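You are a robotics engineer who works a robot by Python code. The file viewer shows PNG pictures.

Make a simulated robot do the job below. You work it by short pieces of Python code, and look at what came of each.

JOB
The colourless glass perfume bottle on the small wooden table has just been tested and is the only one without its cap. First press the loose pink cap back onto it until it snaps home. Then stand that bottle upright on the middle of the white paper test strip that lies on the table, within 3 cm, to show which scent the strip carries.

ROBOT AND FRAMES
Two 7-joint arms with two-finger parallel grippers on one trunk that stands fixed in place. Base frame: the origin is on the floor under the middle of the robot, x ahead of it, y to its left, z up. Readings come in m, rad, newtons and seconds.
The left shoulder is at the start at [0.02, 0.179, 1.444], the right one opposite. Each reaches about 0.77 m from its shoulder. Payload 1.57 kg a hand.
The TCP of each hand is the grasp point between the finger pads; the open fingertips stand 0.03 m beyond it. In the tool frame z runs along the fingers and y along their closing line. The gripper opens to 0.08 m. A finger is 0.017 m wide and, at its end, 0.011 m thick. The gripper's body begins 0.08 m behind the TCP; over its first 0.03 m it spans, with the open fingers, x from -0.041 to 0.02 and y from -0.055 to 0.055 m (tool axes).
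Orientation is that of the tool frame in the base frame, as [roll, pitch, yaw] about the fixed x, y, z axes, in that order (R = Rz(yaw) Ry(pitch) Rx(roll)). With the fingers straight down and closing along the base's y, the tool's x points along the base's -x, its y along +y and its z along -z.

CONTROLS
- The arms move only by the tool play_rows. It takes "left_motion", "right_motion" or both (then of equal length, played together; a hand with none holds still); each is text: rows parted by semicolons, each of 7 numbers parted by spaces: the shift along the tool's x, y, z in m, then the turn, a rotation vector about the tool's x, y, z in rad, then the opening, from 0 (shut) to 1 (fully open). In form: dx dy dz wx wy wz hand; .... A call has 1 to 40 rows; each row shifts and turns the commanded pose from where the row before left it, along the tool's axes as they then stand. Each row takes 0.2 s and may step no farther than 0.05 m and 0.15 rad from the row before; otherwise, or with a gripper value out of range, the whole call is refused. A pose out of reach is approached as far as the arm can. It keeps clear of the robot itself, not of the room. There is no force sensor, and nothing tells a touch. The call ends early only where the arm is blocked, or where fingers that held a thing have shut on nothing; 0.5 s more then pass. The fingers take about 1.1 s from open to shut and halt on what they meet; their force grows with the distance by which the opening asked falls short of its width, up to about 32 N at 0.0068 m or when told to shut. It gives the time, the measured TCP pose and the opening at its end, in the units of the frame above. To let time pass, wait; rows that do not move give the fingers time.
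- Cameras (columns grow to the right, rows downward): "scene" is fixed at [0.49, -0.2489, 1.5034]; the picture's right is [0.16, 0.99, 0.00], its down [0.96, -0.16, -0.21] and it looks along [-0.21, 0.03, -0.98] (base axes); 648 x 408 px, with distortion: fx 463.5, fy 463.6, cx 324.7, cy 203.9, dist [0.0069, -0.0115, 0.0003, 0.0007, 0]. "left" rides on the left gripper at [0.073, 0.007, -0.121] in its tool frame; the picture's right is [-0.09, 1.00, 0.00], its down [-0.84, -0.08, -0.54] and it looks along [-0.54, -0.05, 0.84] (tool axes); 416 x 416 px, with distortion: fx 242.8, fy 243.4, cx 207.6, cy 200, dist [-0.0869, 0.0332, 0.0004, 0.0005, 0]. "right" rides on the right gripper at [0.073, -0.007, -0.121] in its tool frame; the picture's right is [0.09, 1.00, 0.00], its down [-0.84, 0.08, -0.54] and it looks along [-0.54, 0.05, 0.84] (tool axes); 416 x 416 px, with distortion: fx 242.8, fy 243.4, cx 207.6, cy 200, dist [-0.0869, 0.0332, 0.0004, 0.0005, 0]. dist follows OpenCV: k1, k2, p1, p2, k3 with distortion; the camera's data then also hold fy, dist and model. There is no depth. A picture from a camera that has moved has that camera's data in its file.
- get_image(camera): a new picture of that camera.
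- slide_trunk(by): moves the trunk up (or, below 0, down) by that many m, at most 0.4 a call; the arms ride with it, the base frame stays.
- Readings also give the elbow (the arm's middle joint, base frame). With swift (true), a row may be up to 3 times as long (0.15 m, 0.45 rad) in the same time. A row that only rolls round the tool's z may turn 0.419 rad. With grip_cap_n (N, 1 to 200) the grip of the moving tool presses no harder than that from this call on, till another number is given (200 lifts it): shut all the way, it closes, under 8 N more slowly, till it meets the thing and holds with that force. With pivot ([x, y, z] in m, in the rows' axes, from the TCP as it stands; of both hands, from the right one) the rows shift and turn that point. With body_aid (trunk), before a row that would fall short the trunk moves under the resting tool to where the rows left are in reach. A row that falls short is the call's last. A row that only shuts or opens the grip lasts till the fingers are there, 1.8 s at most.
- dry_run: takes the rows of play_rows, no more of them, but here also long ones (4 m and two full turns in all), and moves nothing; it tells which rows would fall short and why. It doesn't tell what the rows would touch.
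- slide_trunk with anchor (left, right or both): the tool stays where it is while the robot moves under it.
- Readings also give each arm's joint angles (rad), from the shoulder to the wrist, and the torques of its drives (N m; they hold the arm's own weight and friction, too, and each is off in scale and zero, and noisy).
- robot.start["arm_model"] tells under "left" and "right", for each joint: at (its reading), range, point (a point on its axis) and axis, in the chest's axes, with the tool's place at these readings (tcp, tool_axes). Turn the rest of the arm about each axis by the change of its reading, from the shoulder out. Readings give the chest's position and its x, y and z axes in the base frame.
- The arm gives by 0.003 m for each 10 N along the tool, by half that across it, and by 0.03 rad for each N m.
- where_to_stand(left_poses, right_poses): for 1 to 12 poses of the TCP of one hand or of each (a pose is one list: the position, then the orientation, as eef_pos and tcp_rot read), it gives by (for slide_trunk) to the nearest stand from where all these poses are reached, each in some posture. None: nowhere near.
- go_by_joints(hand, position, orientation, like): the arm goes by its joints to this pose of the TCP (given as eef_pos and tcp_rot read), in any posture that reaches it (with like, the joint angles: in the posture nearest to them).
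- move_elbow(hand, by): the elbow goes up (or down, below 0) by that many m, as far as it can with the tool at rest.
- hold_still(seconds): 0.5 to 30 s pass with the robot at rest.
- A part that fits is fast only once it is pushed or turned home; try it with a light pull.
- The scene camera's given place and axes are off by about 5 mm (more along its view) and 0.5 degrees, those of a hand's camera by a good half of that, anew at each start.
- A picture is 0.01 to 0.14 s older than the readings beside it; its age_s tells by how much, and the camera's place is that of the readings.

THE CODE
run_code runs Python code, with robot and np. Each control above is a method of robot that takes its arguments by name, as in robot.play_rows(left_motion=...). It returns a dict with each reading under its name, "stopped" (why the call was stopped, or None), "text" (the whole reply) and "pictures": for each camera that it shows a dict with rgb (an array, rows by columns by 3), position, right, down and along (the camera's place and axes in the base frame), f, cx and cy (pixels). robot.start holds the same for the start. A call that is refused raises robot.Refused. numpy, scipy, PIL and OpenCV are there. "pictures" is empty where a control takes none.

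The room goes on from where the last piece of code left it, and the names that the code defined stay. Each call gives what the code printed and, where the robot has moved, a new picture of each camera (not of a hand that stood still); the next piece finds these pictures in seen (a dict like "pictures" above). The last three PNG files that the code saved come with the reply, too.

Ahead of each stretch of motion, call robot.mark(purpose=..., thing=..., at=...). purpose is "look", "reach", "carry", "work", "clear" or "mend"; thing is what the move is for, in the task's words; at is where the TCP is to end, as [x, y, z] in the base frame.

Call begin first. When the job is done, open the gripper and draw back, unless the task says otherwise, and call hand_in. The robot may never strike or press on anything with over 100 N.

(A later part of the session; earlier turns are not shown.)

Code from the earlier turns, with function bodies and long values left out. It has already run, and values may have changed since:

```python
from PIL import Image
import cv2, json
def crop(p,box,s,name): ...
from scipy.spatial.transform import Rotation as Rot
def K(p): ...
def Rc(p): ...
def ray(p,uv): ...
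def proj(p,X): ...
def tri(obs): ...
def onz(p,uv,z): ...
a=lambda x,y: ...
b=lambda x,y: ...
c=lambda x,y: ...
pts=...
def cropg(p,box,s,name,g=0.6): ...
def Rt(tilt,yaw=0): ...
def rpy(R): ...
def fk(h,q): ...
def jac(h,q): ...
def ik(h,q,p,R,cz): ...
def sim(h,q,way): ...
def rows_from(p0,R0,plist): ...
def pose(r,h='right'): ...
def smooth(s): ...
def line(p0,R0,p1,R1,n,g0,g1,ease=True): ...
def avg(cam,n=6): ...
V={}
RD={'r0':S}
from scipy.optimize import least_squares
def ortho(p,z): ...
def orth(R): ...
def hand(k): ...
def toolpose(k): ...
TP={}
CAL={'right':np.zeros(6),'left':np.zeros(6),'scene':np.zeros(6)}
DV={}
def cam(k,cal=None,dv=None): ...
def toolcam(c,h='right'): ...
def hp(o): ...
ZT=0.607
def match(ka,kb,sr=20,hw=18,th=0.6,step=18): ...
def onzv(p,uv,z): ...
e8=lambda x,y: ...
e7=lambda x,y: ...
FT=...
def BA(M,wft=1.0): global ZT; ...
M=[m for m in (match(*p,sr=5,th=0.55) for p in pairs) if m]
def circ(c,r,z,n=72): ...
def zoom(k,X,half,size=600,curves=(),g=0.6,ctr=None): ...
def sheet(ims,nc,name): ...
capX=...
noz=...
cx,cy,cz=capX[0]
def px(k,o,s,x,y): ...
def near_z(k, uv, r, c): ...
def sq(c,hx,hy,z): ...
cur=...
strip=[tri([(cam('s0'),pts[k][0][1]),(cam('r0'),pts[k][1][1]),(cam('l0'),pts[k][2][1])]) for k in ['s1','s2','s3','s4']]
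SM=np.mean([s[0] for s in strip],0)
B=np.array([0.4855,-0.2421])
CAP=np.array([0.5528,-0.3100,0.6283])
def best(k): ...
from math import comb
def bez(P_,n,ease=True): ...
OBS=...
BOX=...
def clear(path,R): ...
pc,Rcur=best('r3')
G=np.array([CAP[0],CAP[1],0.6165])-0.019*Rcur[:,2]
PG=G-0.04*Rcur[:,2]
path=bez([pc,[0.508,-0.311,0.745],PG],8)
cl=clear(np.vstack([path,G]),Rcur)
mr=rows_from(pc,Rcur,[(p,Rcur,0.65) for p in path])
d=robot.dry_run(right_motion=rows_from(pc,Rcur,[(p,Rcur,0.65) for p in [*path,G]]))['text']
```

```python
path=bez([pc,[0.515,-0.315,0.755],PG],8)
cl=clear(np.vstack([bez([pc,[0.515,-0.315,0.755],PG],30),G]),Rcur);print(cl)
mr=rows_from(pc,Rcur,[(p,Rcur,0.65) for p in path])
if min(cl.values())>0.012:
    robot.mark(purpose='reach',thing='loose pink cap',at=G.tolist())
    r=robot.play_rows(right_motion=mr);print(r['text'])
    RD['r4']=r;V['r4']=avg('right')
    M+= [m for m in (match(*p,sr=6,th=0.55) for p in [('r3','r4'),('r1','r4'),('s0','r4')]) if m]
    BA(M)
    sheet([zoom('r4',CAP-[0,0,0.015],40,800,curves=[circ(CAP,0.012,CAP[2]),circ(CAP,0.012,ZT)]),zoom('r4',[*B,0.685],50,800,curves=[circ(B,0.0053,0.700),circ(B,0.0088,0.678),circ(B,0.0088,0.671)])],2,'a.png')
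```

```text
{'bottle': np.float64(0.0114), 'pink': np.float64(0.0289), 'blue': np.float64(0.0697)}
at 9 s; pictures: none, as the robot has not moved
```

```python
print(clear(bez([pc,[0.515,-0.315,0.755],PG],30),Rcur),clear([G],Rcur))
assert min(clear(bez([pc,[0.515,-0.315,0.755],PG],30),Rcur).values())>0.012
mr=rows_from(pc,Rcur,[(p,Rcur,0.55) for p in path])
robot.mark(purpose='reach',thing='loose pink cap',at=G.tolist())
r=robot.play_rows(right_motion=mr);print(r['text'])
RD['r4']=r;V['r4']=avg('right')
M+= [m for m in (match(*p,sr=6,th=0.55) for p in [('r3','r4'),('r1','r4'),('s0','r4')]) if m]
BA(M)
print(best('r4'))
sheet([zoom('r4',CAP-[0,0,0.015],40,800,curves=[circ(CAP,0.012,CAP[2]),circ(CAP,0.012,ZT)]),zoom('r4',[*B,0.685],50,800,curves=[circ(B,0.0053,0.700),circ(B,0.0088,0.678),circ(B,0.0088,0.671)])],2,'a.png')
```

```text
{'bottle': np.float64(0.0114), 'pink': np.float64(0.0305), 'blue': np.float64(0.075)} {'bottle': np.float64(0.0114), 'pink': np.float64(0.0289), 'blue': np.float64(0.0697)}
Traceback (most recent call last):
  File "code14", line 3, in <module>
    assert min(clear(bez([pc,[0.515,-0.315,0.755],PG],30),Rcur).values())>0.012
           ^^^^^^^^^^^^^^^^^^^^^^^^^^^^^^^^^^^^^^^^^^^^^^^^^^^^^^^^^^^^^^^^^^^^
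AssertionError
at 9 s; pictures: none, as the robot has not moved
```

```python
BOX[0]=([-0.009,-0.035,-0.01],[0.009,0.035,0.03]);BOX[1]=([-0.014,-0.038,-0.08],[0.014,0.038,-0.01])
cl=clear(np.vstack([bez([pc,[0.515,-0.315,0.755],PG],30),bez([PG,G],10)]),Rcur);print(cl)
assert min(cl.values())>0.012
mr=rows_from(pc,Rcur,[(p,Rcur,0.55) for p in path])
robot.mark(purpose='reach',thing='loose pink cap',at=G.tolist())
r=robot.play_rows(right_motion=mr);print(r['text'])
RD['r4']=r;V['r4']=avg('right')
M+= [m for m in (match(*p,sr=6,th=0.55) for p in [('r3','r4'),('r1','r4'),('s0','r4')]) if m]
BA(M)
print(best('r4'))
sheet([zoom('r4',CAP-[0,0,0.015],40,800,curves=[circ(CAP,0.012,CAP[2]),circ(CAP,0.012,ZT)]),zoom('r4',[*B,0.685],50,800,curves=[circ(B,0.0053,0.700),circ(B,0.0088,0.678),circ(B,0.0088,0.671)])],2,'a.png')
```

```text
{'bottle': np.float64(0.0158), 'pink': np.float64(0.0289), 'blue': np.float64(0.0705)}
time_s: 10.9
left_eef_pos: [0.2899, 0.1278, 0.6454]
left_tcp_rot: [-3.142, 0.0, -3.142]
left_opening: 0.0802
left_joint angles: [-0.037, 0.15, -0.3, 1.892, 0.136, -1.81, 0.34]
left_joint torques: [5.17, -0.14, 1.22, 4.51, 0.03, -0.02, -0.01]
left_elbow: [0.0377, 0.2142, 0.8191]
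right_eef_pos: [0.5273, -0.3087, 0.6697]
right_tcp_rot: [-3.137, 0.434, -3.135]
right_opening: 0.0439
right_joint angles: [0.531, 0.525, -0.41, 1.117, 0.597, -1.073, 0.098]
right_joint torques: [10.81, 4.57, 3.02, 3.45, -0.03, 0.47, 0.02]
right_elbow: [0.1722, -0.3132, 0.8942]
right joints allow a turn about the tool's z of: [4.363, -3.491]
trunk travel left (down, up): [-0.162, 0.408]
chest position: [0.0, 0.0005, 1.1096]
chest axes: [[1.0, 0.0, 0.0], [0.0, 1.0, 0.0], [0.0, 0.0, 1.0]]
r3 r4 61 57 [-0.7  0.1] [0.3 0.3]
r1 r4 66 64 [-0.8  0.1] [0.3 0.3]
s0 r4 50 46 [-0.6  0. ] [0.5 0.2]
z 0.5979 +- 0.0012 {'right': [3.2, 0.5, 2.2, -4.9, 1.6, 0.4], 'left': [-1.8, -0.1, -2.8, -1.0, 5.3, -1.0], 'scene': [3.6, -5.7, -4.2, -2.8, -6.3, 3.5]} sd right [0.8 0.3 0.8 0.8 1.4 1.2]
res mm [0.32, 0.27, 0.34, 0.24, 0.25, 0.3, 0.15, 0.37, 0.35, 0.36, 0.28, 0.28, 0.28, 0.37]
{'l0': [0.1, -0.3, -0.4, -0.2, 0.4, -0.5], 'l1': [0.0, 0.0, 0.5, 0.5, 0.0, 0.1], 'l2': [-0.0, 0.3, 0.1, -0.1, -0.5, 0.7], 'r0': [0.8, 0.1, -0.2, -0.1, 0.2, 0.7], 'r1': [-0.3, -0.7, -0.1, 0.8, -0.9, 0.0], 'r2': [-0.6, 0.2, -0.0, -0.2, -0.3, 0.5], 'r3': [-0.5, 0.4, -0.1, 0.4, 0.0, -0.3], 'r4': [0.4, 0.1, 0.3, -0.5, 0.5, -0.7]}
tips [[0.3, -1.3], [-0.4, -1.6], [0.1, -0.9], [-0.0, -1.8]]
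(array([ 0.52779247, -0.30845374,  0.66941955]), array([[-0.90750138, -0.00502145,  0.42001909],
       [-0.0067563 ,  0.99997368, -0.00264282],
       [-0.41999476, -0.00523613, -0.90751142]]))
r4 origin 165 116 scale 10.0
r4 origin 318 140 scale 8.0
at 11 s; pictures: scene, right, a.png
```

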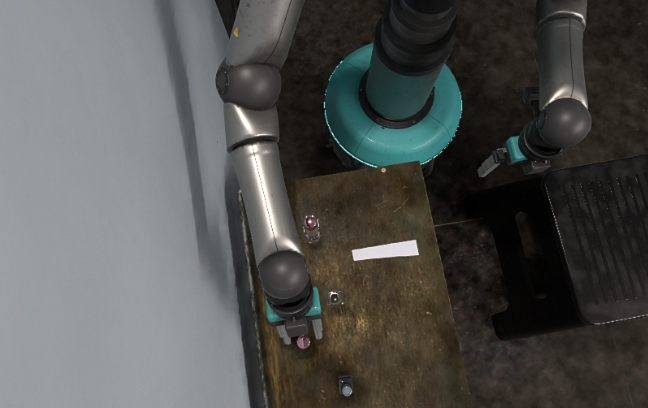

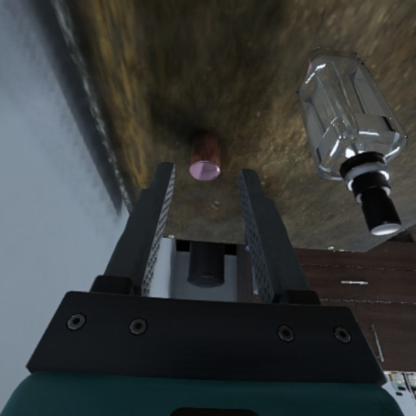

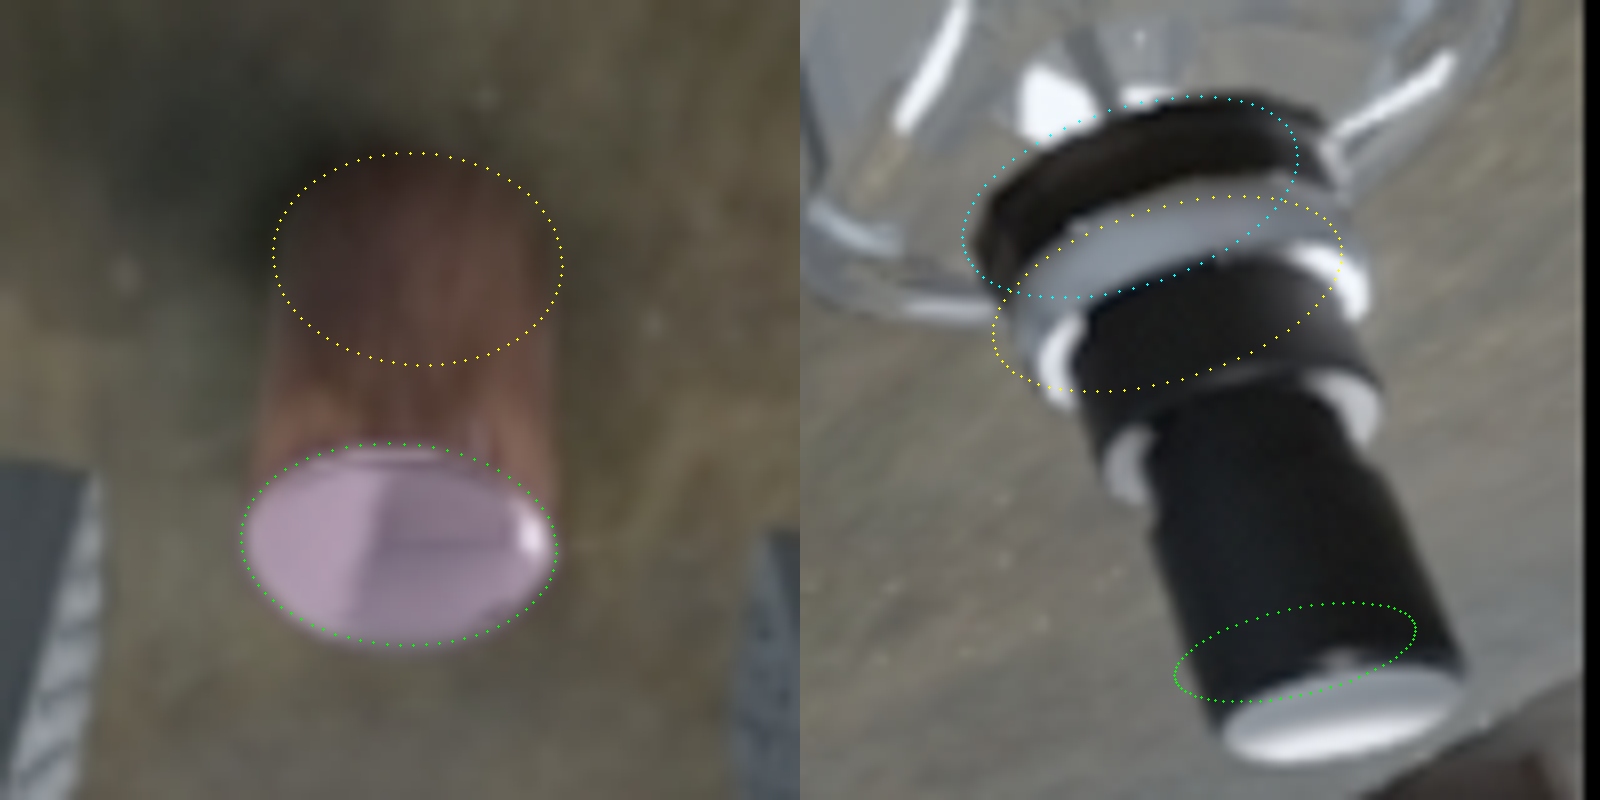

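```python
V['s4']=avg('scene')
ob=[px('s0',(319,283),20,311,299),px('r1',(223,12),15,328,430),px('r3',(221,69),10,323,463),px('l1',(33,195),20,205,400),px('r0',(161,248),15,294,432),px('r4',(318,140),8,543,712)]
print(tri(ob));print(tri([ob[2],ob[5]]));print(tri([ob[1],ob[5]]));print(tri([ob[0],ob[5]]))
N=tri([ob[1],ob[2],ob[5]])[0]
cur=[circ(N,0.0053,N[2],36),circ(N,0.0066,0.6865,36),circ(N,0.0085,0.679,36),circ(N,0.0088,0.672,36)]
sheet([zoom(k,[N[0],N[1],0.686],h,curves=cur) for k,h in [('s0',12),('s4',12),('r1',18),('r3',25),('r4',48),('l2',20)]],3,'a.png')
```

```text
(array([ 0.4846, -0.2418,  0.7016]), [[0.5, -0.5], [0.5, 0.0], [0.5, 0.1], [-0.6, 0.9], [-0.1, -0.1], [-2.8, -4.5]])
(array([ 0.4825, -0.2431,  0.7045]), [[-0.2, 0.2], [0.4, -0.4]])
(array([ 0.4834, -0.2427,  0.7043]), [[0.1, -0.1], [-0.3, 0.2]])
(array([ 0.4848, -0.2423,  0.7037]), [[0.3, -0.4], [-2.4, 0.5]])
s0 origin 322 284 scale 25.0
s4 origin 322 284 scale 25.0
r1 origin 226 14 scale 16.666666666666668
r3 origin 226 76 scale 12.0
r4 origin 322 141 scale 6.25
l2 origin -13 231 scale 15.0
at 11 s; pictures: a.png
```

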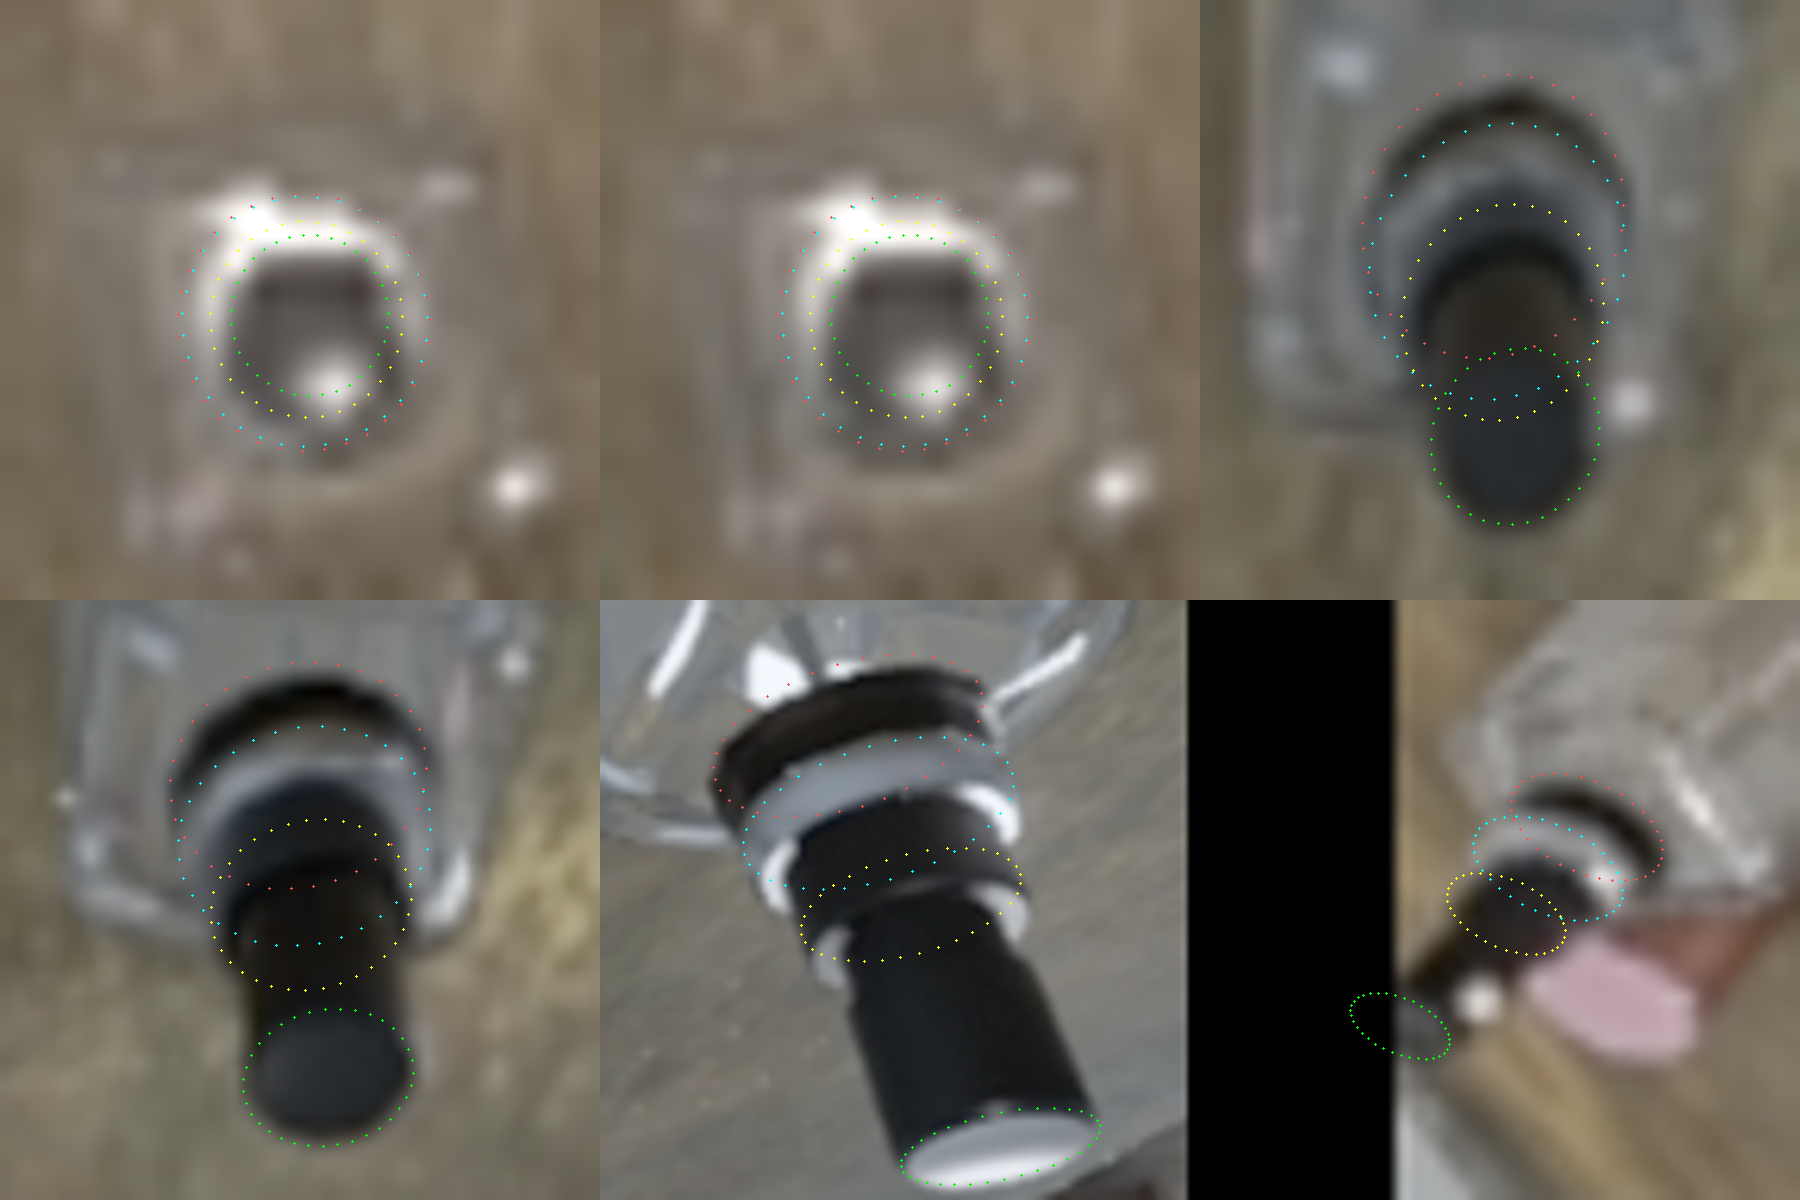

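```python
def uvz(o,s,x,y): return (o[0]+x/s-.5,o[1]+y/s-.5)
TR={'noz':[('s0',uvz((319,283),20,311,292),0.5),('r1',uvz((223,12),15,328,430),0.4),('r3',uvz((221,69),10,323,463),0.3),('l1',uvz((33,195),20,205,405),0.7),('r0',uvz((161,248),15,294,435),0.7),('r4',uvz((318,140),8,543,712),0.4)],
'cap':[('s0',(285+222/12-.5,275+808/12-.5),.2),('r0',(135+228/12-.5,225+527/12-.5),.3),('r1',(120+333/5-.5,305/5-.5),.2),('r3',(100+309/4-.5,464/4-.5),.25),('r4',uvz((165,116),10,401,547),.25),('l1',uvz((34,203),20,240,383),.3),('l2',uvz((-1,232),15,238,388),.3)],
'blue':[('s0',a(468,964),.3),('r1',(120+507/5-.5,696/5-.5),.3),('r3',(100+484/4-.5,830/4-.5),.3)],
'pink':[(k,pts['pinkbottle top'][i][1],.3) for i,k in enumerate(['s0','r0','l0'])]}
PT={}
def BA2(M,wm=0.0012,sp=0.0006):
    global ZT
    allk={k for m in M for k in m[:2]}|{o[0] for t in TR.values() for o in t}
    ks=sorted(k for k in allk if k[0]!='s');ts=list(TR);n0=19+6*len(ks)
    def un(x): return {'right':x[0:6],'left':x[6:12],'scene':x[12:18]},x[18],{k:x[19+6*i:25+6*i] for i,k in enumerate(ks)},{t:x[n0+3*i:n0+3*i+3] for i,t in enumerate(ts)}
    def f(x,parts=False):
        cal,z,dv,pt=un(x);cs={k:cam(k,cal[hand(k)],dv.get(k,np.zeros(6))) for k in allk};r=[]
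        for ka,kb,ua,ub in M: r.append(((onzv(cs[ka],ua,z)-onzv(cs[kb],ub,z))[:,:2]/wm).ravel())
        if parts: return [round(float(a.std()*wm*1000),2) for a in r]
        for h,s in [('right',0.6),('left',0.6),('scene',1)]: r.append(cal[h]/(s*np.array([.004,.004,.006 if h=='scene' else .004,.008,.008,.008])))
        for k in ks: r.append(dv[k]/np.array([sp]*3+[.0012]*3))
        tc=toolcam(cal['right'])
        for X,uv in FT: r.append((proj(tc,X)[0]-uv)/np.array([0.5,2.0]))
        for t in ts:
            for k,uv,sg in TR[t]: r.append((proj(cs[k],pt[t])[0]-uv)/sg)
        return np.concatenate(r)
    x0=np.r_[CAL['right'],CAL['left'],CAL['scene'],ZT,np.concatenate([DV.get(k,np.zeros(6)) for k in ks]),np.concatenate([tri([(cam(k),uv) for k,uv,_ in TR[t]])[0] for t in ts])]
    s=least_squares(f,x0,x_scale=0.001)
    cal,ZT,dv,pt=un(s.x);CAL.update(cal);DV.update(dv);PT.update(pt)
    print('z',round(ZT,4),{h:(c*1000).round(1).tolist() for h,c in cal.items()});print('res mm',f(s.x,True))
    print({k:(v*1000).round(1).tolist() for k,v in dv.items()})
    print('tips',[(proj(toolcam(cal['right']),X)[0]-uv).round(1).tolist() for X,uv in FT])
    for t in ts: print(t,pt[t].round(4),[(k,(proj(cam(k),pt[t])[0]-uv).round(1).tolist()) for k,uv,_ in TR[t]])
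BA2(M)
p4,R4=best('r4');print(p4,R4.T@(PT['cap']-p4))
```

```text
z 0.5972 {'right': [3.5, 0.5, 2.5, -4.5, 1.7, 0.0], 'left': [-1.3, -0.0, -2.2, -1.2, 5.3, -1.1], 'scene': [2.7, -4.7, -4.2, -3.8, -7.3, 3.6]}
res mm [0.32, 0.27, 0.34, 0.25, 0.26, 0.3, 0.15, 0.37, 0.35, 0.36, 0.29, 0.29, 0.29, 0.38]
{'l0': [0.0, -0.3, -0.4, -0.2, 0.4, -0.5], 'l1': [-0.0, 0.1, 0.4, 0.4, -0.0, 0.2], 'l2': [0.0, 0.2, 0.1, 0.1, -0.4, 0.6], 'r0': [0.7, 0.1, -0.2, -0.1, -0.0, 0.4], 'r1': [-0.2, -0.5, 0.1, 0.3, -0.7, -0.2], 'r2': [-0.5, 0.2, 0.0, -0.1, 0.1, 0.5], 'r3': [-0.4, 0.4, 0.1, 0.3, 0.6, -0.3], 'r4': [0.3, -0.2, -0.2, -0.1, -0.5, -0.2]}
tips [[0.3, -0.6], [-0.4, -0.9], [0.1, -0.2], [0.0, -1.0]]
noz [ 0.4833 -0.2426  0.7032] [('s0', [-0.1, -0.7]), ('r1', [0.1, -0.3]), ('r3', [0.2, 0.5]), ('l1', [-1.7, 0.9]), ('r0', [-0.5, 0.2]), ('r4', [-0.1, -0.4])]
cap [ 0.5524 -0.3101  0.6276] [('s0', [0.1, -0.2]), ('r0', [-0.1, -0.2]), ('r1', [0.0, 0.0]), ('r3', [0.0, 0.2]), ('r4', [-0.1, 0.1]), ('l1', [0.3, -0.1]), ('l2', [0.1, -0.4])]
blue [ 0.6346 -0.2474  0.6956] [('s0', [-0.0, -0.0]), ('r1', [0.0, 0.1]), ('r3', [-0.0, -0.1])]
pink [ 0.3502 -0.2634  0.7072] [('s0', [-0.0, 0.0]), ('r0', [-0.0, 0.2]), ('l0', [0.0, -0.2])]
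[ 0.52776848 -0.30867424  0.66897971] [-0.00493423 -0.00133535  0.04794739]
at 11 s; pictures: none, as the robot has not moved
```

```python
CAP=PT['cap'].copy()
G=np.array([CAP[0],CAP[1],0.6165])-0.019*R4[:,2];print(G)
mr=rows_from(p4,R4,[(p,R4,0.55) for p in bez([p4,G],5)]+[(G,R4,0.0)])
robot.mark(purpose='reach',thing='loose pink cap',at=G.tolist())
r=robot.play_rows(right_motion=mr);print(r['text'])
RD['r5']=r;V['r5']=avg('right')
print(best('r5'))
N=PT['noz']
sheet([zoom('r5',CAP-[0,0,0.015],45,800,curves=[circ(CAP,0.012,CAP[2]),circ(CAP,0.012,ZT)]),zoom('r5',CAP-[0,0,0.015],45,800,g=0.5)],2,'a.png')
```

```text
[ 0.54443521 -0.31003724  0.63373509]
time_s: 12.9
left_eef_pos: [0.2899, 0.1277, 0.6453]
left_tcp_rot: [-3.142, 0.0, -3.142]
left_opening: 0.0802
left_joint angles: [-0.037, 0.15, -0.3, 1.892, 0.136, -1.808, 0.34]
left_joint torques: [5.09, 0.06, 1.14, 4.66, 0.02, 0.0, 0.0]
left_elbow: [0.0377, 0.2142, 0.8191]
right_eef_pos: [0.5446, -0.311, 0.6348]
right_tcp_rot: [-3.137, 0.433, -3.135]
right_opening: 0.0225
right_joint angles: [0.632, 0.431, -0.429, 0.808, 0.609, -0.916, -0.024]
right_joint torques: [12.0, 3.65, 1.95, 3.52, -0.03, 0.37, 0.07]
right_elbow: [0.2004, -0.291, 0.9092]
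right joints allow a turn about the tool's z of: [3.84, -3.142]
trunk travel left (down, up): [-0.162, 0.408]
chest position: [0.0, 0.0005, 1.1096]
chest axes: [[1.0, 0.0, 0.0], [0.0, 1.0, 0.0], [0.0, 0.0, 1.0]]
(array([ 0.54477032, -0.31095383,  0.63437147]), array([[-0.90742587, -0.00599241,  0.42016946],
       [-0.0070791 ,  0.99997442, -0.00102696],
       [-0.42015256, -0.00390631, -0.90744508]]))
r5 origin 163 133 scale 8.88888888888889
r5 origin 163 133 scale 8.88888888888889
at 13 s; pictures: scene, right, a.png
```

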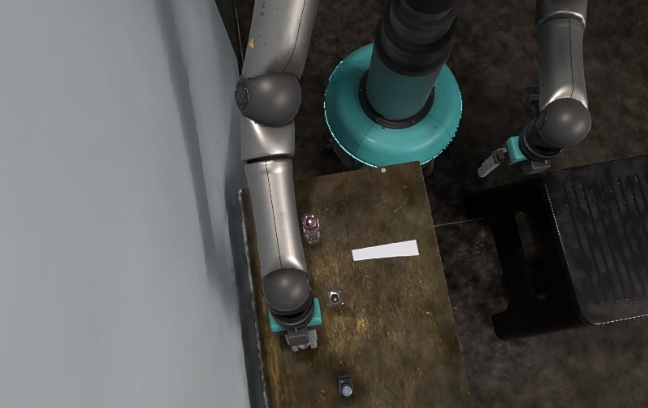

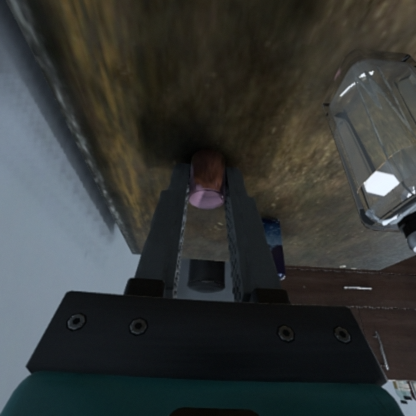

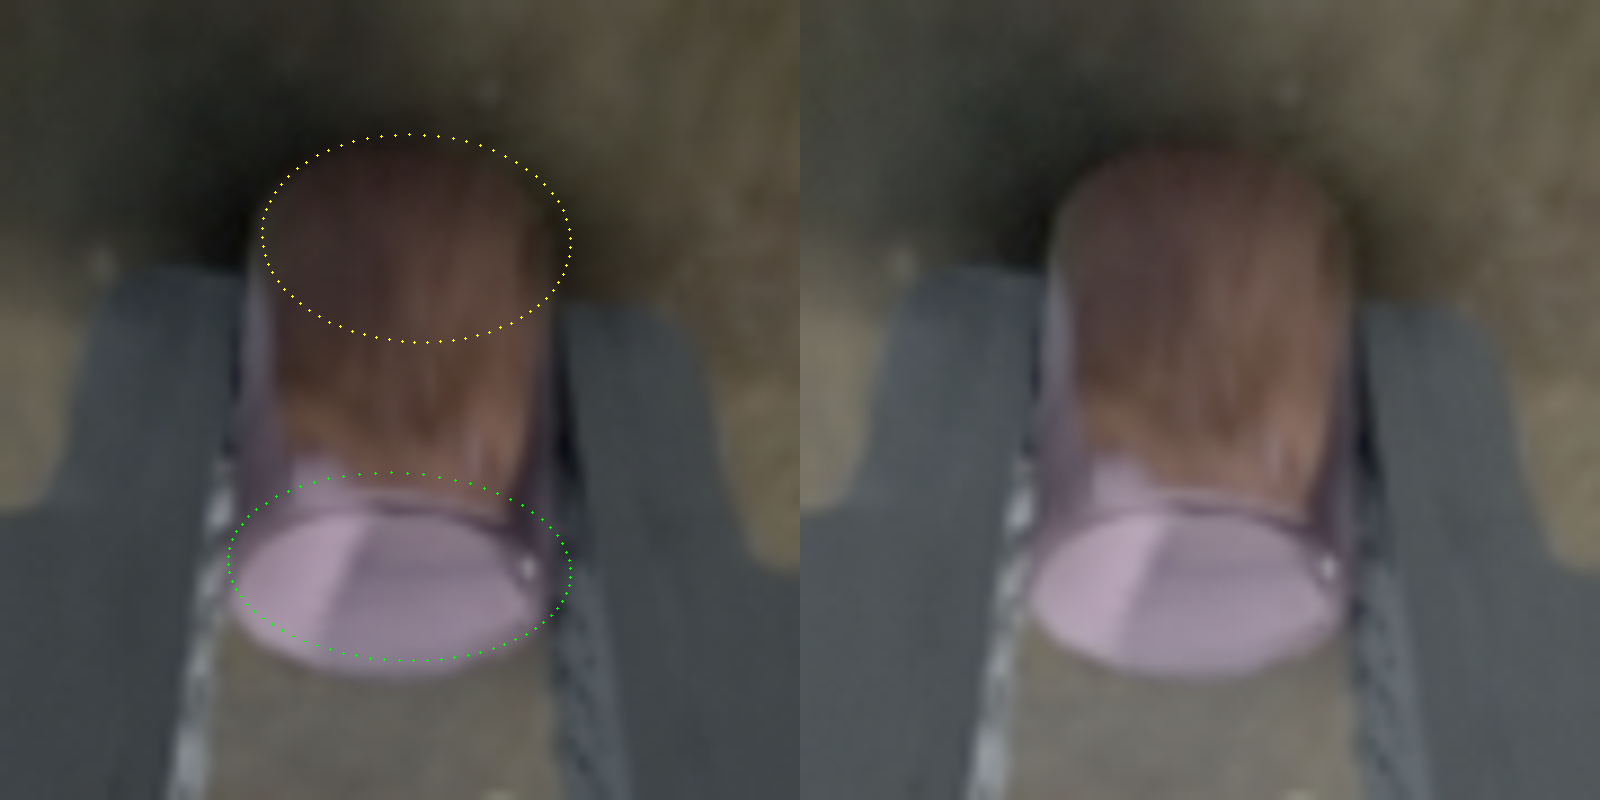

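```python
M+= [m for m in (match(*p,sr=6,th=0.55,hw=14,step=12) for p in [('r4','r5'),('r3','r5')]) if m]
BA2(M)
p5,R5=best('r5');print(p5)
CAP=PT['cap'].copy()
c5=cam('r5')
top=onz(c5,uvz((163,133),800/90,389,585),CAP[2]);print('top centre at same z',top.round(4),CAP.round(4))
print('near bottom edge',onz(c5,uvz((163,133),800/90,405,143),ZT).round(4), 'r4:',onz(cam('r4'),uvz((165,116),10,418,152),ZT).round(4))
C5=np.array([CAP[0],top[1],CAP[2]])
sheet([zoom('r5',CAP-[0,0,0.015],40,800,curves=[circ(C5,0.0116,CAP[2]),circ(C5,0.0116,ZT)],g=0.45),zoom('r4',CAP-[0,0,0.015],34,800,curves=[circ(CAP,0.0116,CAP[2]),circ(CAP,0.0116,ZT)],g=0.45)],2,'a.png')
```

```text
r4 r5 177 142 [1.3 0.4] [0.6 0.6]
r3 r5 147 109 [1.4 0.5] [0.7 0.6]
z 0.5973 {'right': [3.5, 0.5, 2.4, -4.4, 1.6, -0.3], 'left': [-1.3, -0.2, -2.3, -1.2, 5.4, -1.2], 'scene': [2.7, -4.6, -4.3, -3.7, -7.5, 3.6]}
res mm [0.32, 0.27, 0.34, 0.26, 0.26, 0.3, 0.15, 0.37, 0.35, 0.36, 0.29, 0.29, 0.29, 0.38, 0.36, 0.38]
{'l0': [0.1, -0.3, -0.4, -0.2, 0.4, -0.5], 'l1': [-0.0, 0.1, 0.4, 0.4, -0.0, 0.2], 'l2': [0.0, 0.2, 0.1, 0.1, -0.4, 0.6], 'r0': [0.8, 0.0, -0.2, 0.0, -0.1, 0.3], 'r1': [-0.2, -0.4, 0.1, 0.4, -0.8, -0.2], 'r2': [-0.5, 0.2, 0.1, -0.0, -0.0, 0.4], 'r3': [-0.4, 0.4, 0.1, 0.5, 0.4, -0.3], 'r4': [0.4, -0.2, -0.1, -0.0, -0.5, -0.1], 'r5': [-0.3, 0.1, -0.3, -0.8, 0.5, 0.1]}
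tips [[0.3, -0.6], [-0.4, -0.9], [0.1, -0.3], [-0.0, -1.0]]
noz [ 0.4833 -0.2426  0.7033] [('s0', [-0.1, -0.7]), ('r1', [0.1, -0.3]), ('r3', [0.2, 0.5]), ('l1', [-1.7, 0.9]), ('r0', [-0.5, 0.2]), ('r4', [-0.1, -0.4])]
cap [ 0.5524 -0.3101  0.6278] [('s0', [0.1, -0.2]), ('r0', [-0.1, -0.2]), ('r1', [0.0, 0.0]), ('r3', [0.0, 0.2]), ('r4', [-0.1, 0.1]), ('l1', [0.3, -0.1]), ('l2', [0.1, -0.4])]
blue [ 0.6346 -0.2474  0.6958] [('s0', [-0.0, -0.0]), ('r1', [0.0, 0.1]), ('r3', [-0.0, -0.1])]
pink [ 0.3502 -0.2634  0.7074] [('s0', [-0.0, 0.0]), ('r0', [-0.0, 0.2]), ('l0', [0.0, -0.2])]
[ 0.54448788 -0.31081085  0.63410692]
top centre at same z [ 0.5531 -0.3106  0.6278] [ 0.5524 -0.3101  0.6278]
near bottom edge [ 0.5407 -0.3119  0.5973] r4: [ 0.5406 -0.3111  0.5973]
r5 origin 168 139 scale 10.0
r4 origin 171 122 scale 11.764705882352942
at 13 s; pictures: a.png
```

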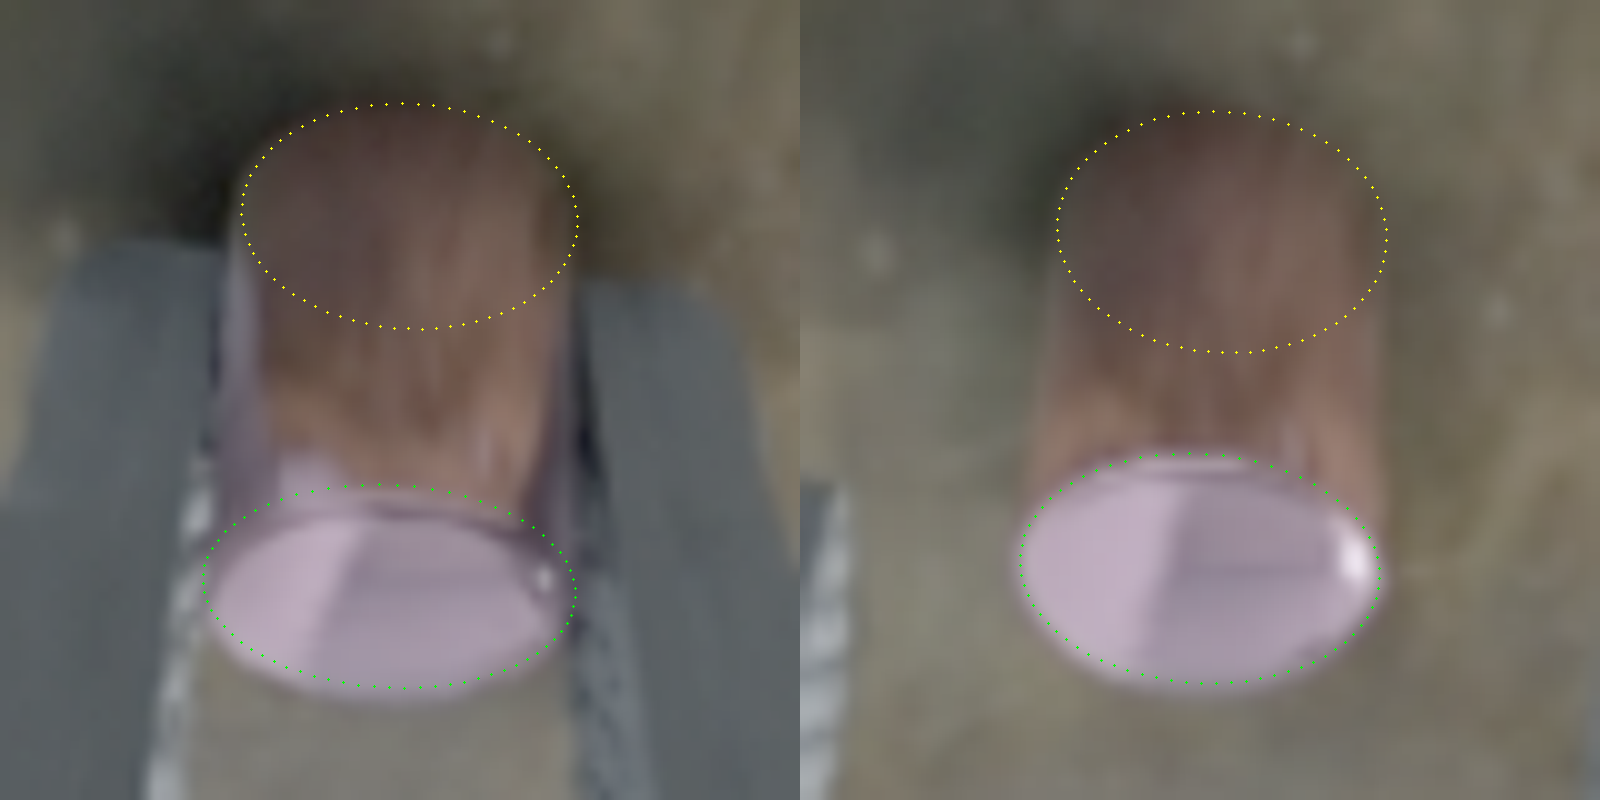

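```python
CB=R5.T@(np.array([0.5524,-0.3108,ZT])-p5);CA=R5.T@np.array([0,0,1.]);print(CB,CA)
B=np.array([0.4840,-0.2425]);OBS['bottle']=np.vstack([circ(B,0.006,0.705),sq(B,0.017,0.017,0.673),sq(B,0.017,0.017,0.64)])
H=np.array([*B,0.7145])-R5@CB
ctrl=[p5,[0.537,-0.311,0.75],[0.512,-0.283,0.772],H]
dense=bez(ctrl,80,False);cl=clear(dense,R5)
cb=dense+R5@CB;capcl=np.min(np.hypot(np.maximum(0,np.linalg.norm(cb[:,:2]-B,axis=1)-0.018),np.maximum(0,cb[:,2]-0.705)));print(H,cl,capcl)
assert min(cl.values())>0.012 and capcl>0.008
mr=rows_from(p5,R5,[(p,R5,0) for p in bez(ctrl,11)])
robot.mark(purpose='carry',thing='loose pink cap, to the colourless perfume bottle',at=H.tolist())
r=robot.play_rows(right_motion=mr);print(r['text'])
RD['r6']=r;V['r6']=avg('right');V['s6']=avg('scene')
M+= [m for m in (match(*p,sr=6,th=0.6,hw=14,step=12) for p in [('r3','r6'),('r4','r6'),('r1','r6')]) if m]
BA2(M)
p6,R6=best('r6');print(p6)
def capcur(k):
    p,R=best(k);c=p+R@CB;return [circ(c,0.0118,c[2]),circ(c,0.0118,c[2]+0.031)]
N=PT['noz']
sheet([zoom('r6',[*B,0.705],65,900,curves=capcur('r6')+[circ(N,0.0051,N[2],36),circ(N,0.0086,0.673,36)],g=0.5),zoom('r6',[*B,0.70],36,900,g=0.45)],2,'a.png')
```

```text
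[0.00825312 0.00013416 0.03669664] [-0.41973291 -0.00466112 -0.9076357 ]
[ 0.47608788 -0.24251085  0.75127191] {'bottle': np.float64(0.0152), 'pink': np.float64(0.0297), 'blue': np.float64(0.0628)} 0.009500000000000064
time_s: 15.5
left_eef_pos: [0.2899, 0.1277, 0.6453]
left_tcp_rot: [-3.142, 0.0, -3.142]
left_opening: 0.0802
left_joint angles: [-0.037, 0.15, -0.3, 1.892, 0.136, -1.81, 0.34]
left_joint torques: [4.81, 0.16, 1.14, 4.71, 0.02, 0.0, 0.0]
left_elbow: [0.0377, 0.2142, 0.8191]
right_eef_pos: [0.4765, -0.2433, 0.7505]
right_tcp_rot: [3.14, 0.438, -3.138]
right_opening: 0.0225
right_joint angles: [0.387, 0.597, -0.386, 1.717, 0.532, -1.438, 0.401]
right_joint torques: [9.21, 4.56, 3.47, 3.95, -0.17, 0.46, 0.06]
right_elbow: [0.1385, -0.3337, 0.8894]
right joints allow a turn about the tool's z of: [3.142, -3.84]
trunk travel left (down, up): [-0.162, 0.408]
chest position: [0.0, 0.0005, 1.1096]
chest axes: [[1.0, 0.0, 0.0], [0.0, 1.0, 0.0], [0.0, 0.0, 1.0]]
r3 r6 350 329 [0.2 0. ] [0.3 0.3]
r4 r6 106 93 [0.2 0.1] [0.5 0.4]
r1 r6 316 308 [0.1 0. ] [0.3 0.3]
z 0.5973 {'right': [3.4, 0.5, 2.4, -4.2, 1.4, -0.3], 'left': [-1.4, -0.2, -2.2, -1.2, 5.3, -1.2], 'scene': [2.8, -4.6, -4.4, -3.6, -7.5, 3.6]}
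res mm [0.32, 0.27, 0.34, 0.25, 0.26, 0.3, 0.15, 0.37, 0.35, 0.36, 0.29, 0.28, 0.28, 0.38, 0.36, 0.38, 0.26, 0.4, 0.27]
{'l0': [0.1, -0.3, -0.4, -0.3, 0.4, -0.5], 'l1': [-0.0, 0.1, 0.4, 0.4, -0.0, 0.2], 'l2': [0.0, 0.2, 0.1, 0.1, -0.4, 0.6], 'r0': [0.8, 0.0, -0.2, 0.1, -0.3, 0.4], 'r1': [-0.1, -0.5, -0.0, 0.6, -1.0, -0.1], 'r2': [-0.4, 0.2, 0.1, 0.0, -0.1, 0.6], 'r3': [-0.3, 0.3, 0.1, 0.8, 0.3, -0.0], 'r4': [0.5, -0.2, -0.0, 0.1, -0.3, -0.3], 'r5': [-0.3, 0.1, -0.3, -0.7, 0.5, 0.1], 'r6': [-0.3, 0.3, 0.3, -0.7, 0.3, -0.6]}
tips [[0.3, -0.7], [-0.4, -1.0], [0.1, -0.3], [-0.0, -1.1]]
noz [ 0.4833 -0.2427  0.7034] [('s0', [-0.1, -0.8]), ('r1', [0.1, -0.3]), ('r3', [0.2, 0.5]), ('l1', [-1.8, 0.9]), ('r0', [-0.6, 0.3]), ('r4', [-0.1, -0.4])]
cap [ 0.5525 -0.3101  0.6278] [('s0', [0.1, -0.2]), ('r0', [-0.1, -0.2]), ('r1', [0.0, 0.1]), ('r3', [0.1, 0.2]), ('r4', [-0.2, 0.1]), ('l1', [0.3, -0.1]), ('l2', [0.1, -0.4])]
blue [ 0.6346 -0.2474  0.6957] [('s0', [-0.0, -0.1]), ('r1', [0.0, 0.1]), ('r3', [-0.0, -0.1])]
pink [ 0.3503 -0.2634  0.7073] [('s0', [-0.0, 0.0]), ('r0', [-0.0, 0.2]), ('l0', [0.0, -0.2])]
[ 0.47613139 -0.24281631  0.75080977]
r6 origin 144 86 scale 6.923076923076923
r6 origin 173 110 scale 12.5
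at 15 s; pictures: scene, right, a.png
```

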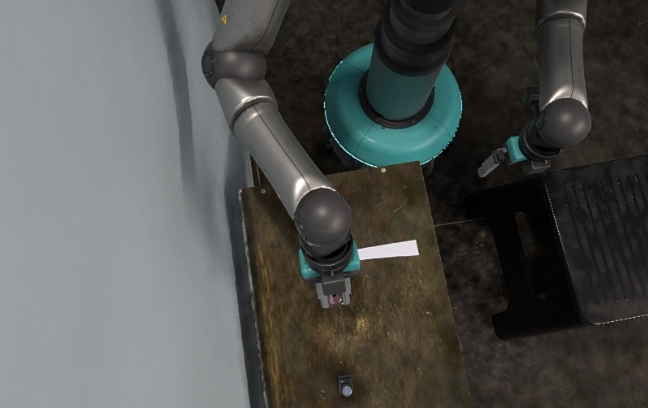

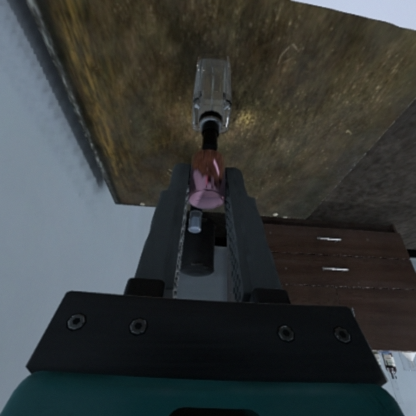

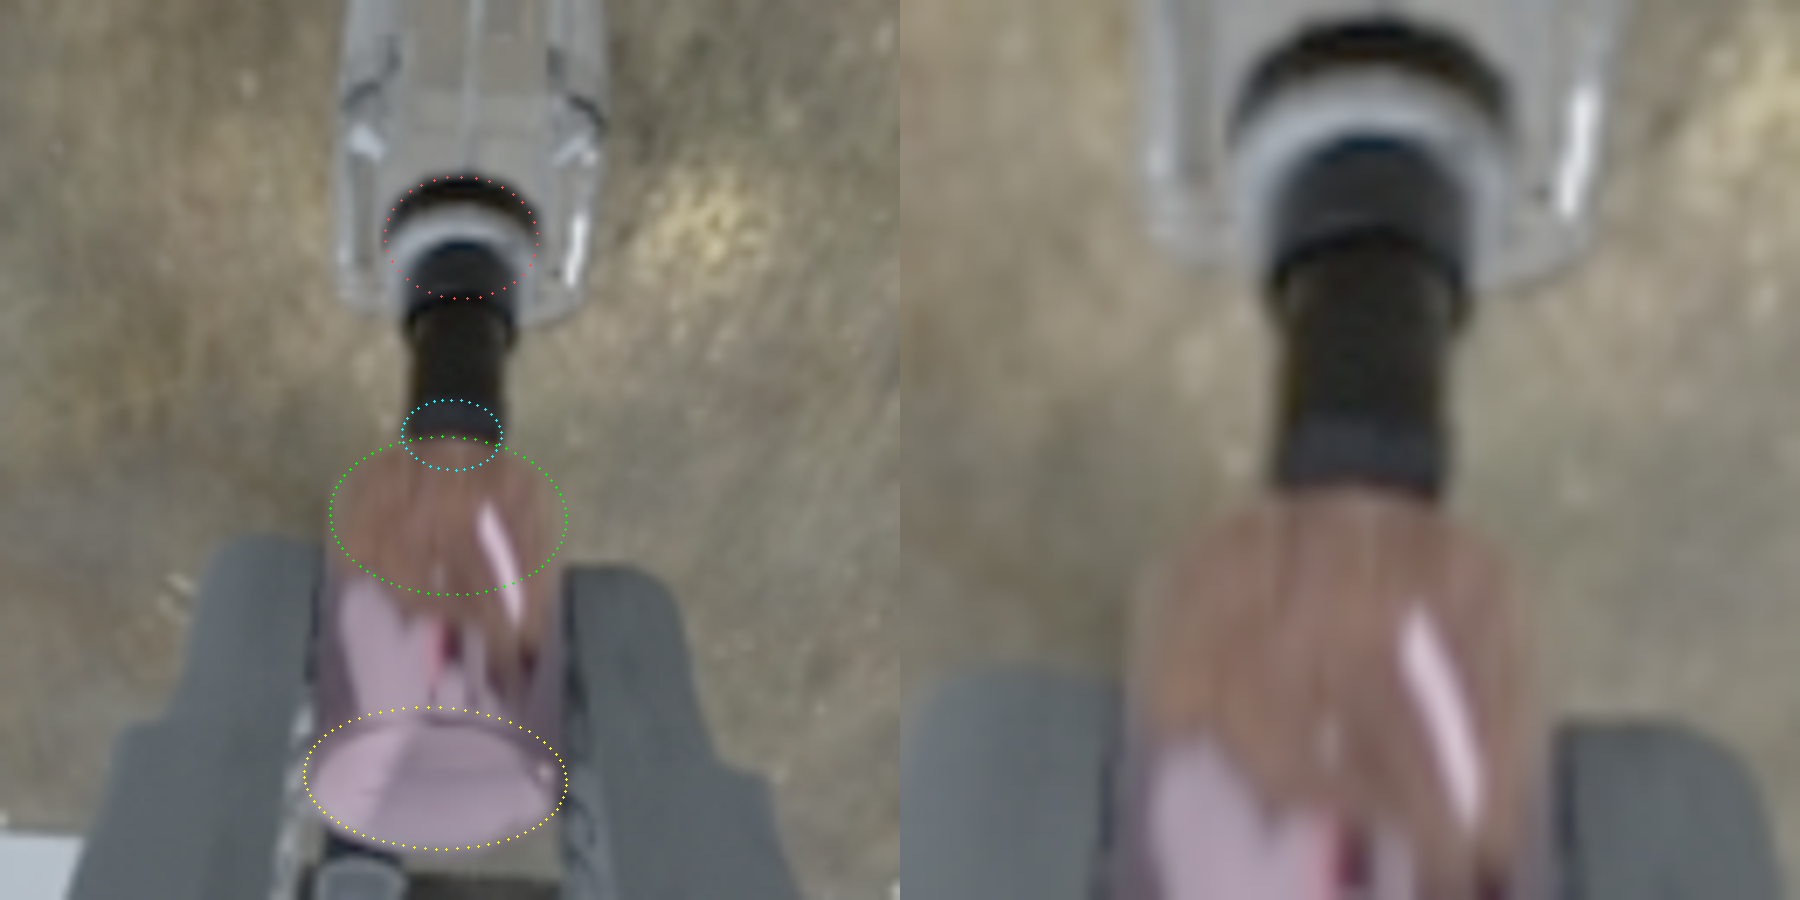

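```python
print('cap bottom',p6+R6@CB,'axis',R6@CA)
Bt=np.array([0.4840,-0.2424])
cur=[circ(Bt,0.0051,0.7035,36),circ(Bt,0.0064,0.688,36),circ(Bt,0.0084,0.681,36),circ(Bt,0.0086,0.6725,36),sq(Bt,0.0145,0.0155,0.667),sq(Bt,0.0145,0.0155,ZT+0.002)]
sheet([zoom('s6',[*Bt,0.72],15,curves=capcur('r6')),zoom('s0',[*Bt,0.72],15,curves=cur),zoom('r4',[*Bt,0.686],48,curves=cur[:4]),zoom('r6',[*Bt,0.66],52,curves=cur),zoom('r4',[*Bt,0.645],75,curves=cur),zoom('r3',[*Bt,0.66],48,curves=cur)],3,'a.png')
```

```text
cap bottom [ 0.48419227 -0.24261106  0.71407075] axis [-0.00404705 -0.00578968  0.99997505]
s6 origin 319 282 scale 20.0
s0 origin 319 282 scale 20.0
r4 origin 323 143 scale 6.25
r6 origin 159 58 scale 5.769230769230769
r4 origin 270 50 scale 4.0
r3 origin 202 36 scale 6.25
at 15 s; pictures: a.png
```

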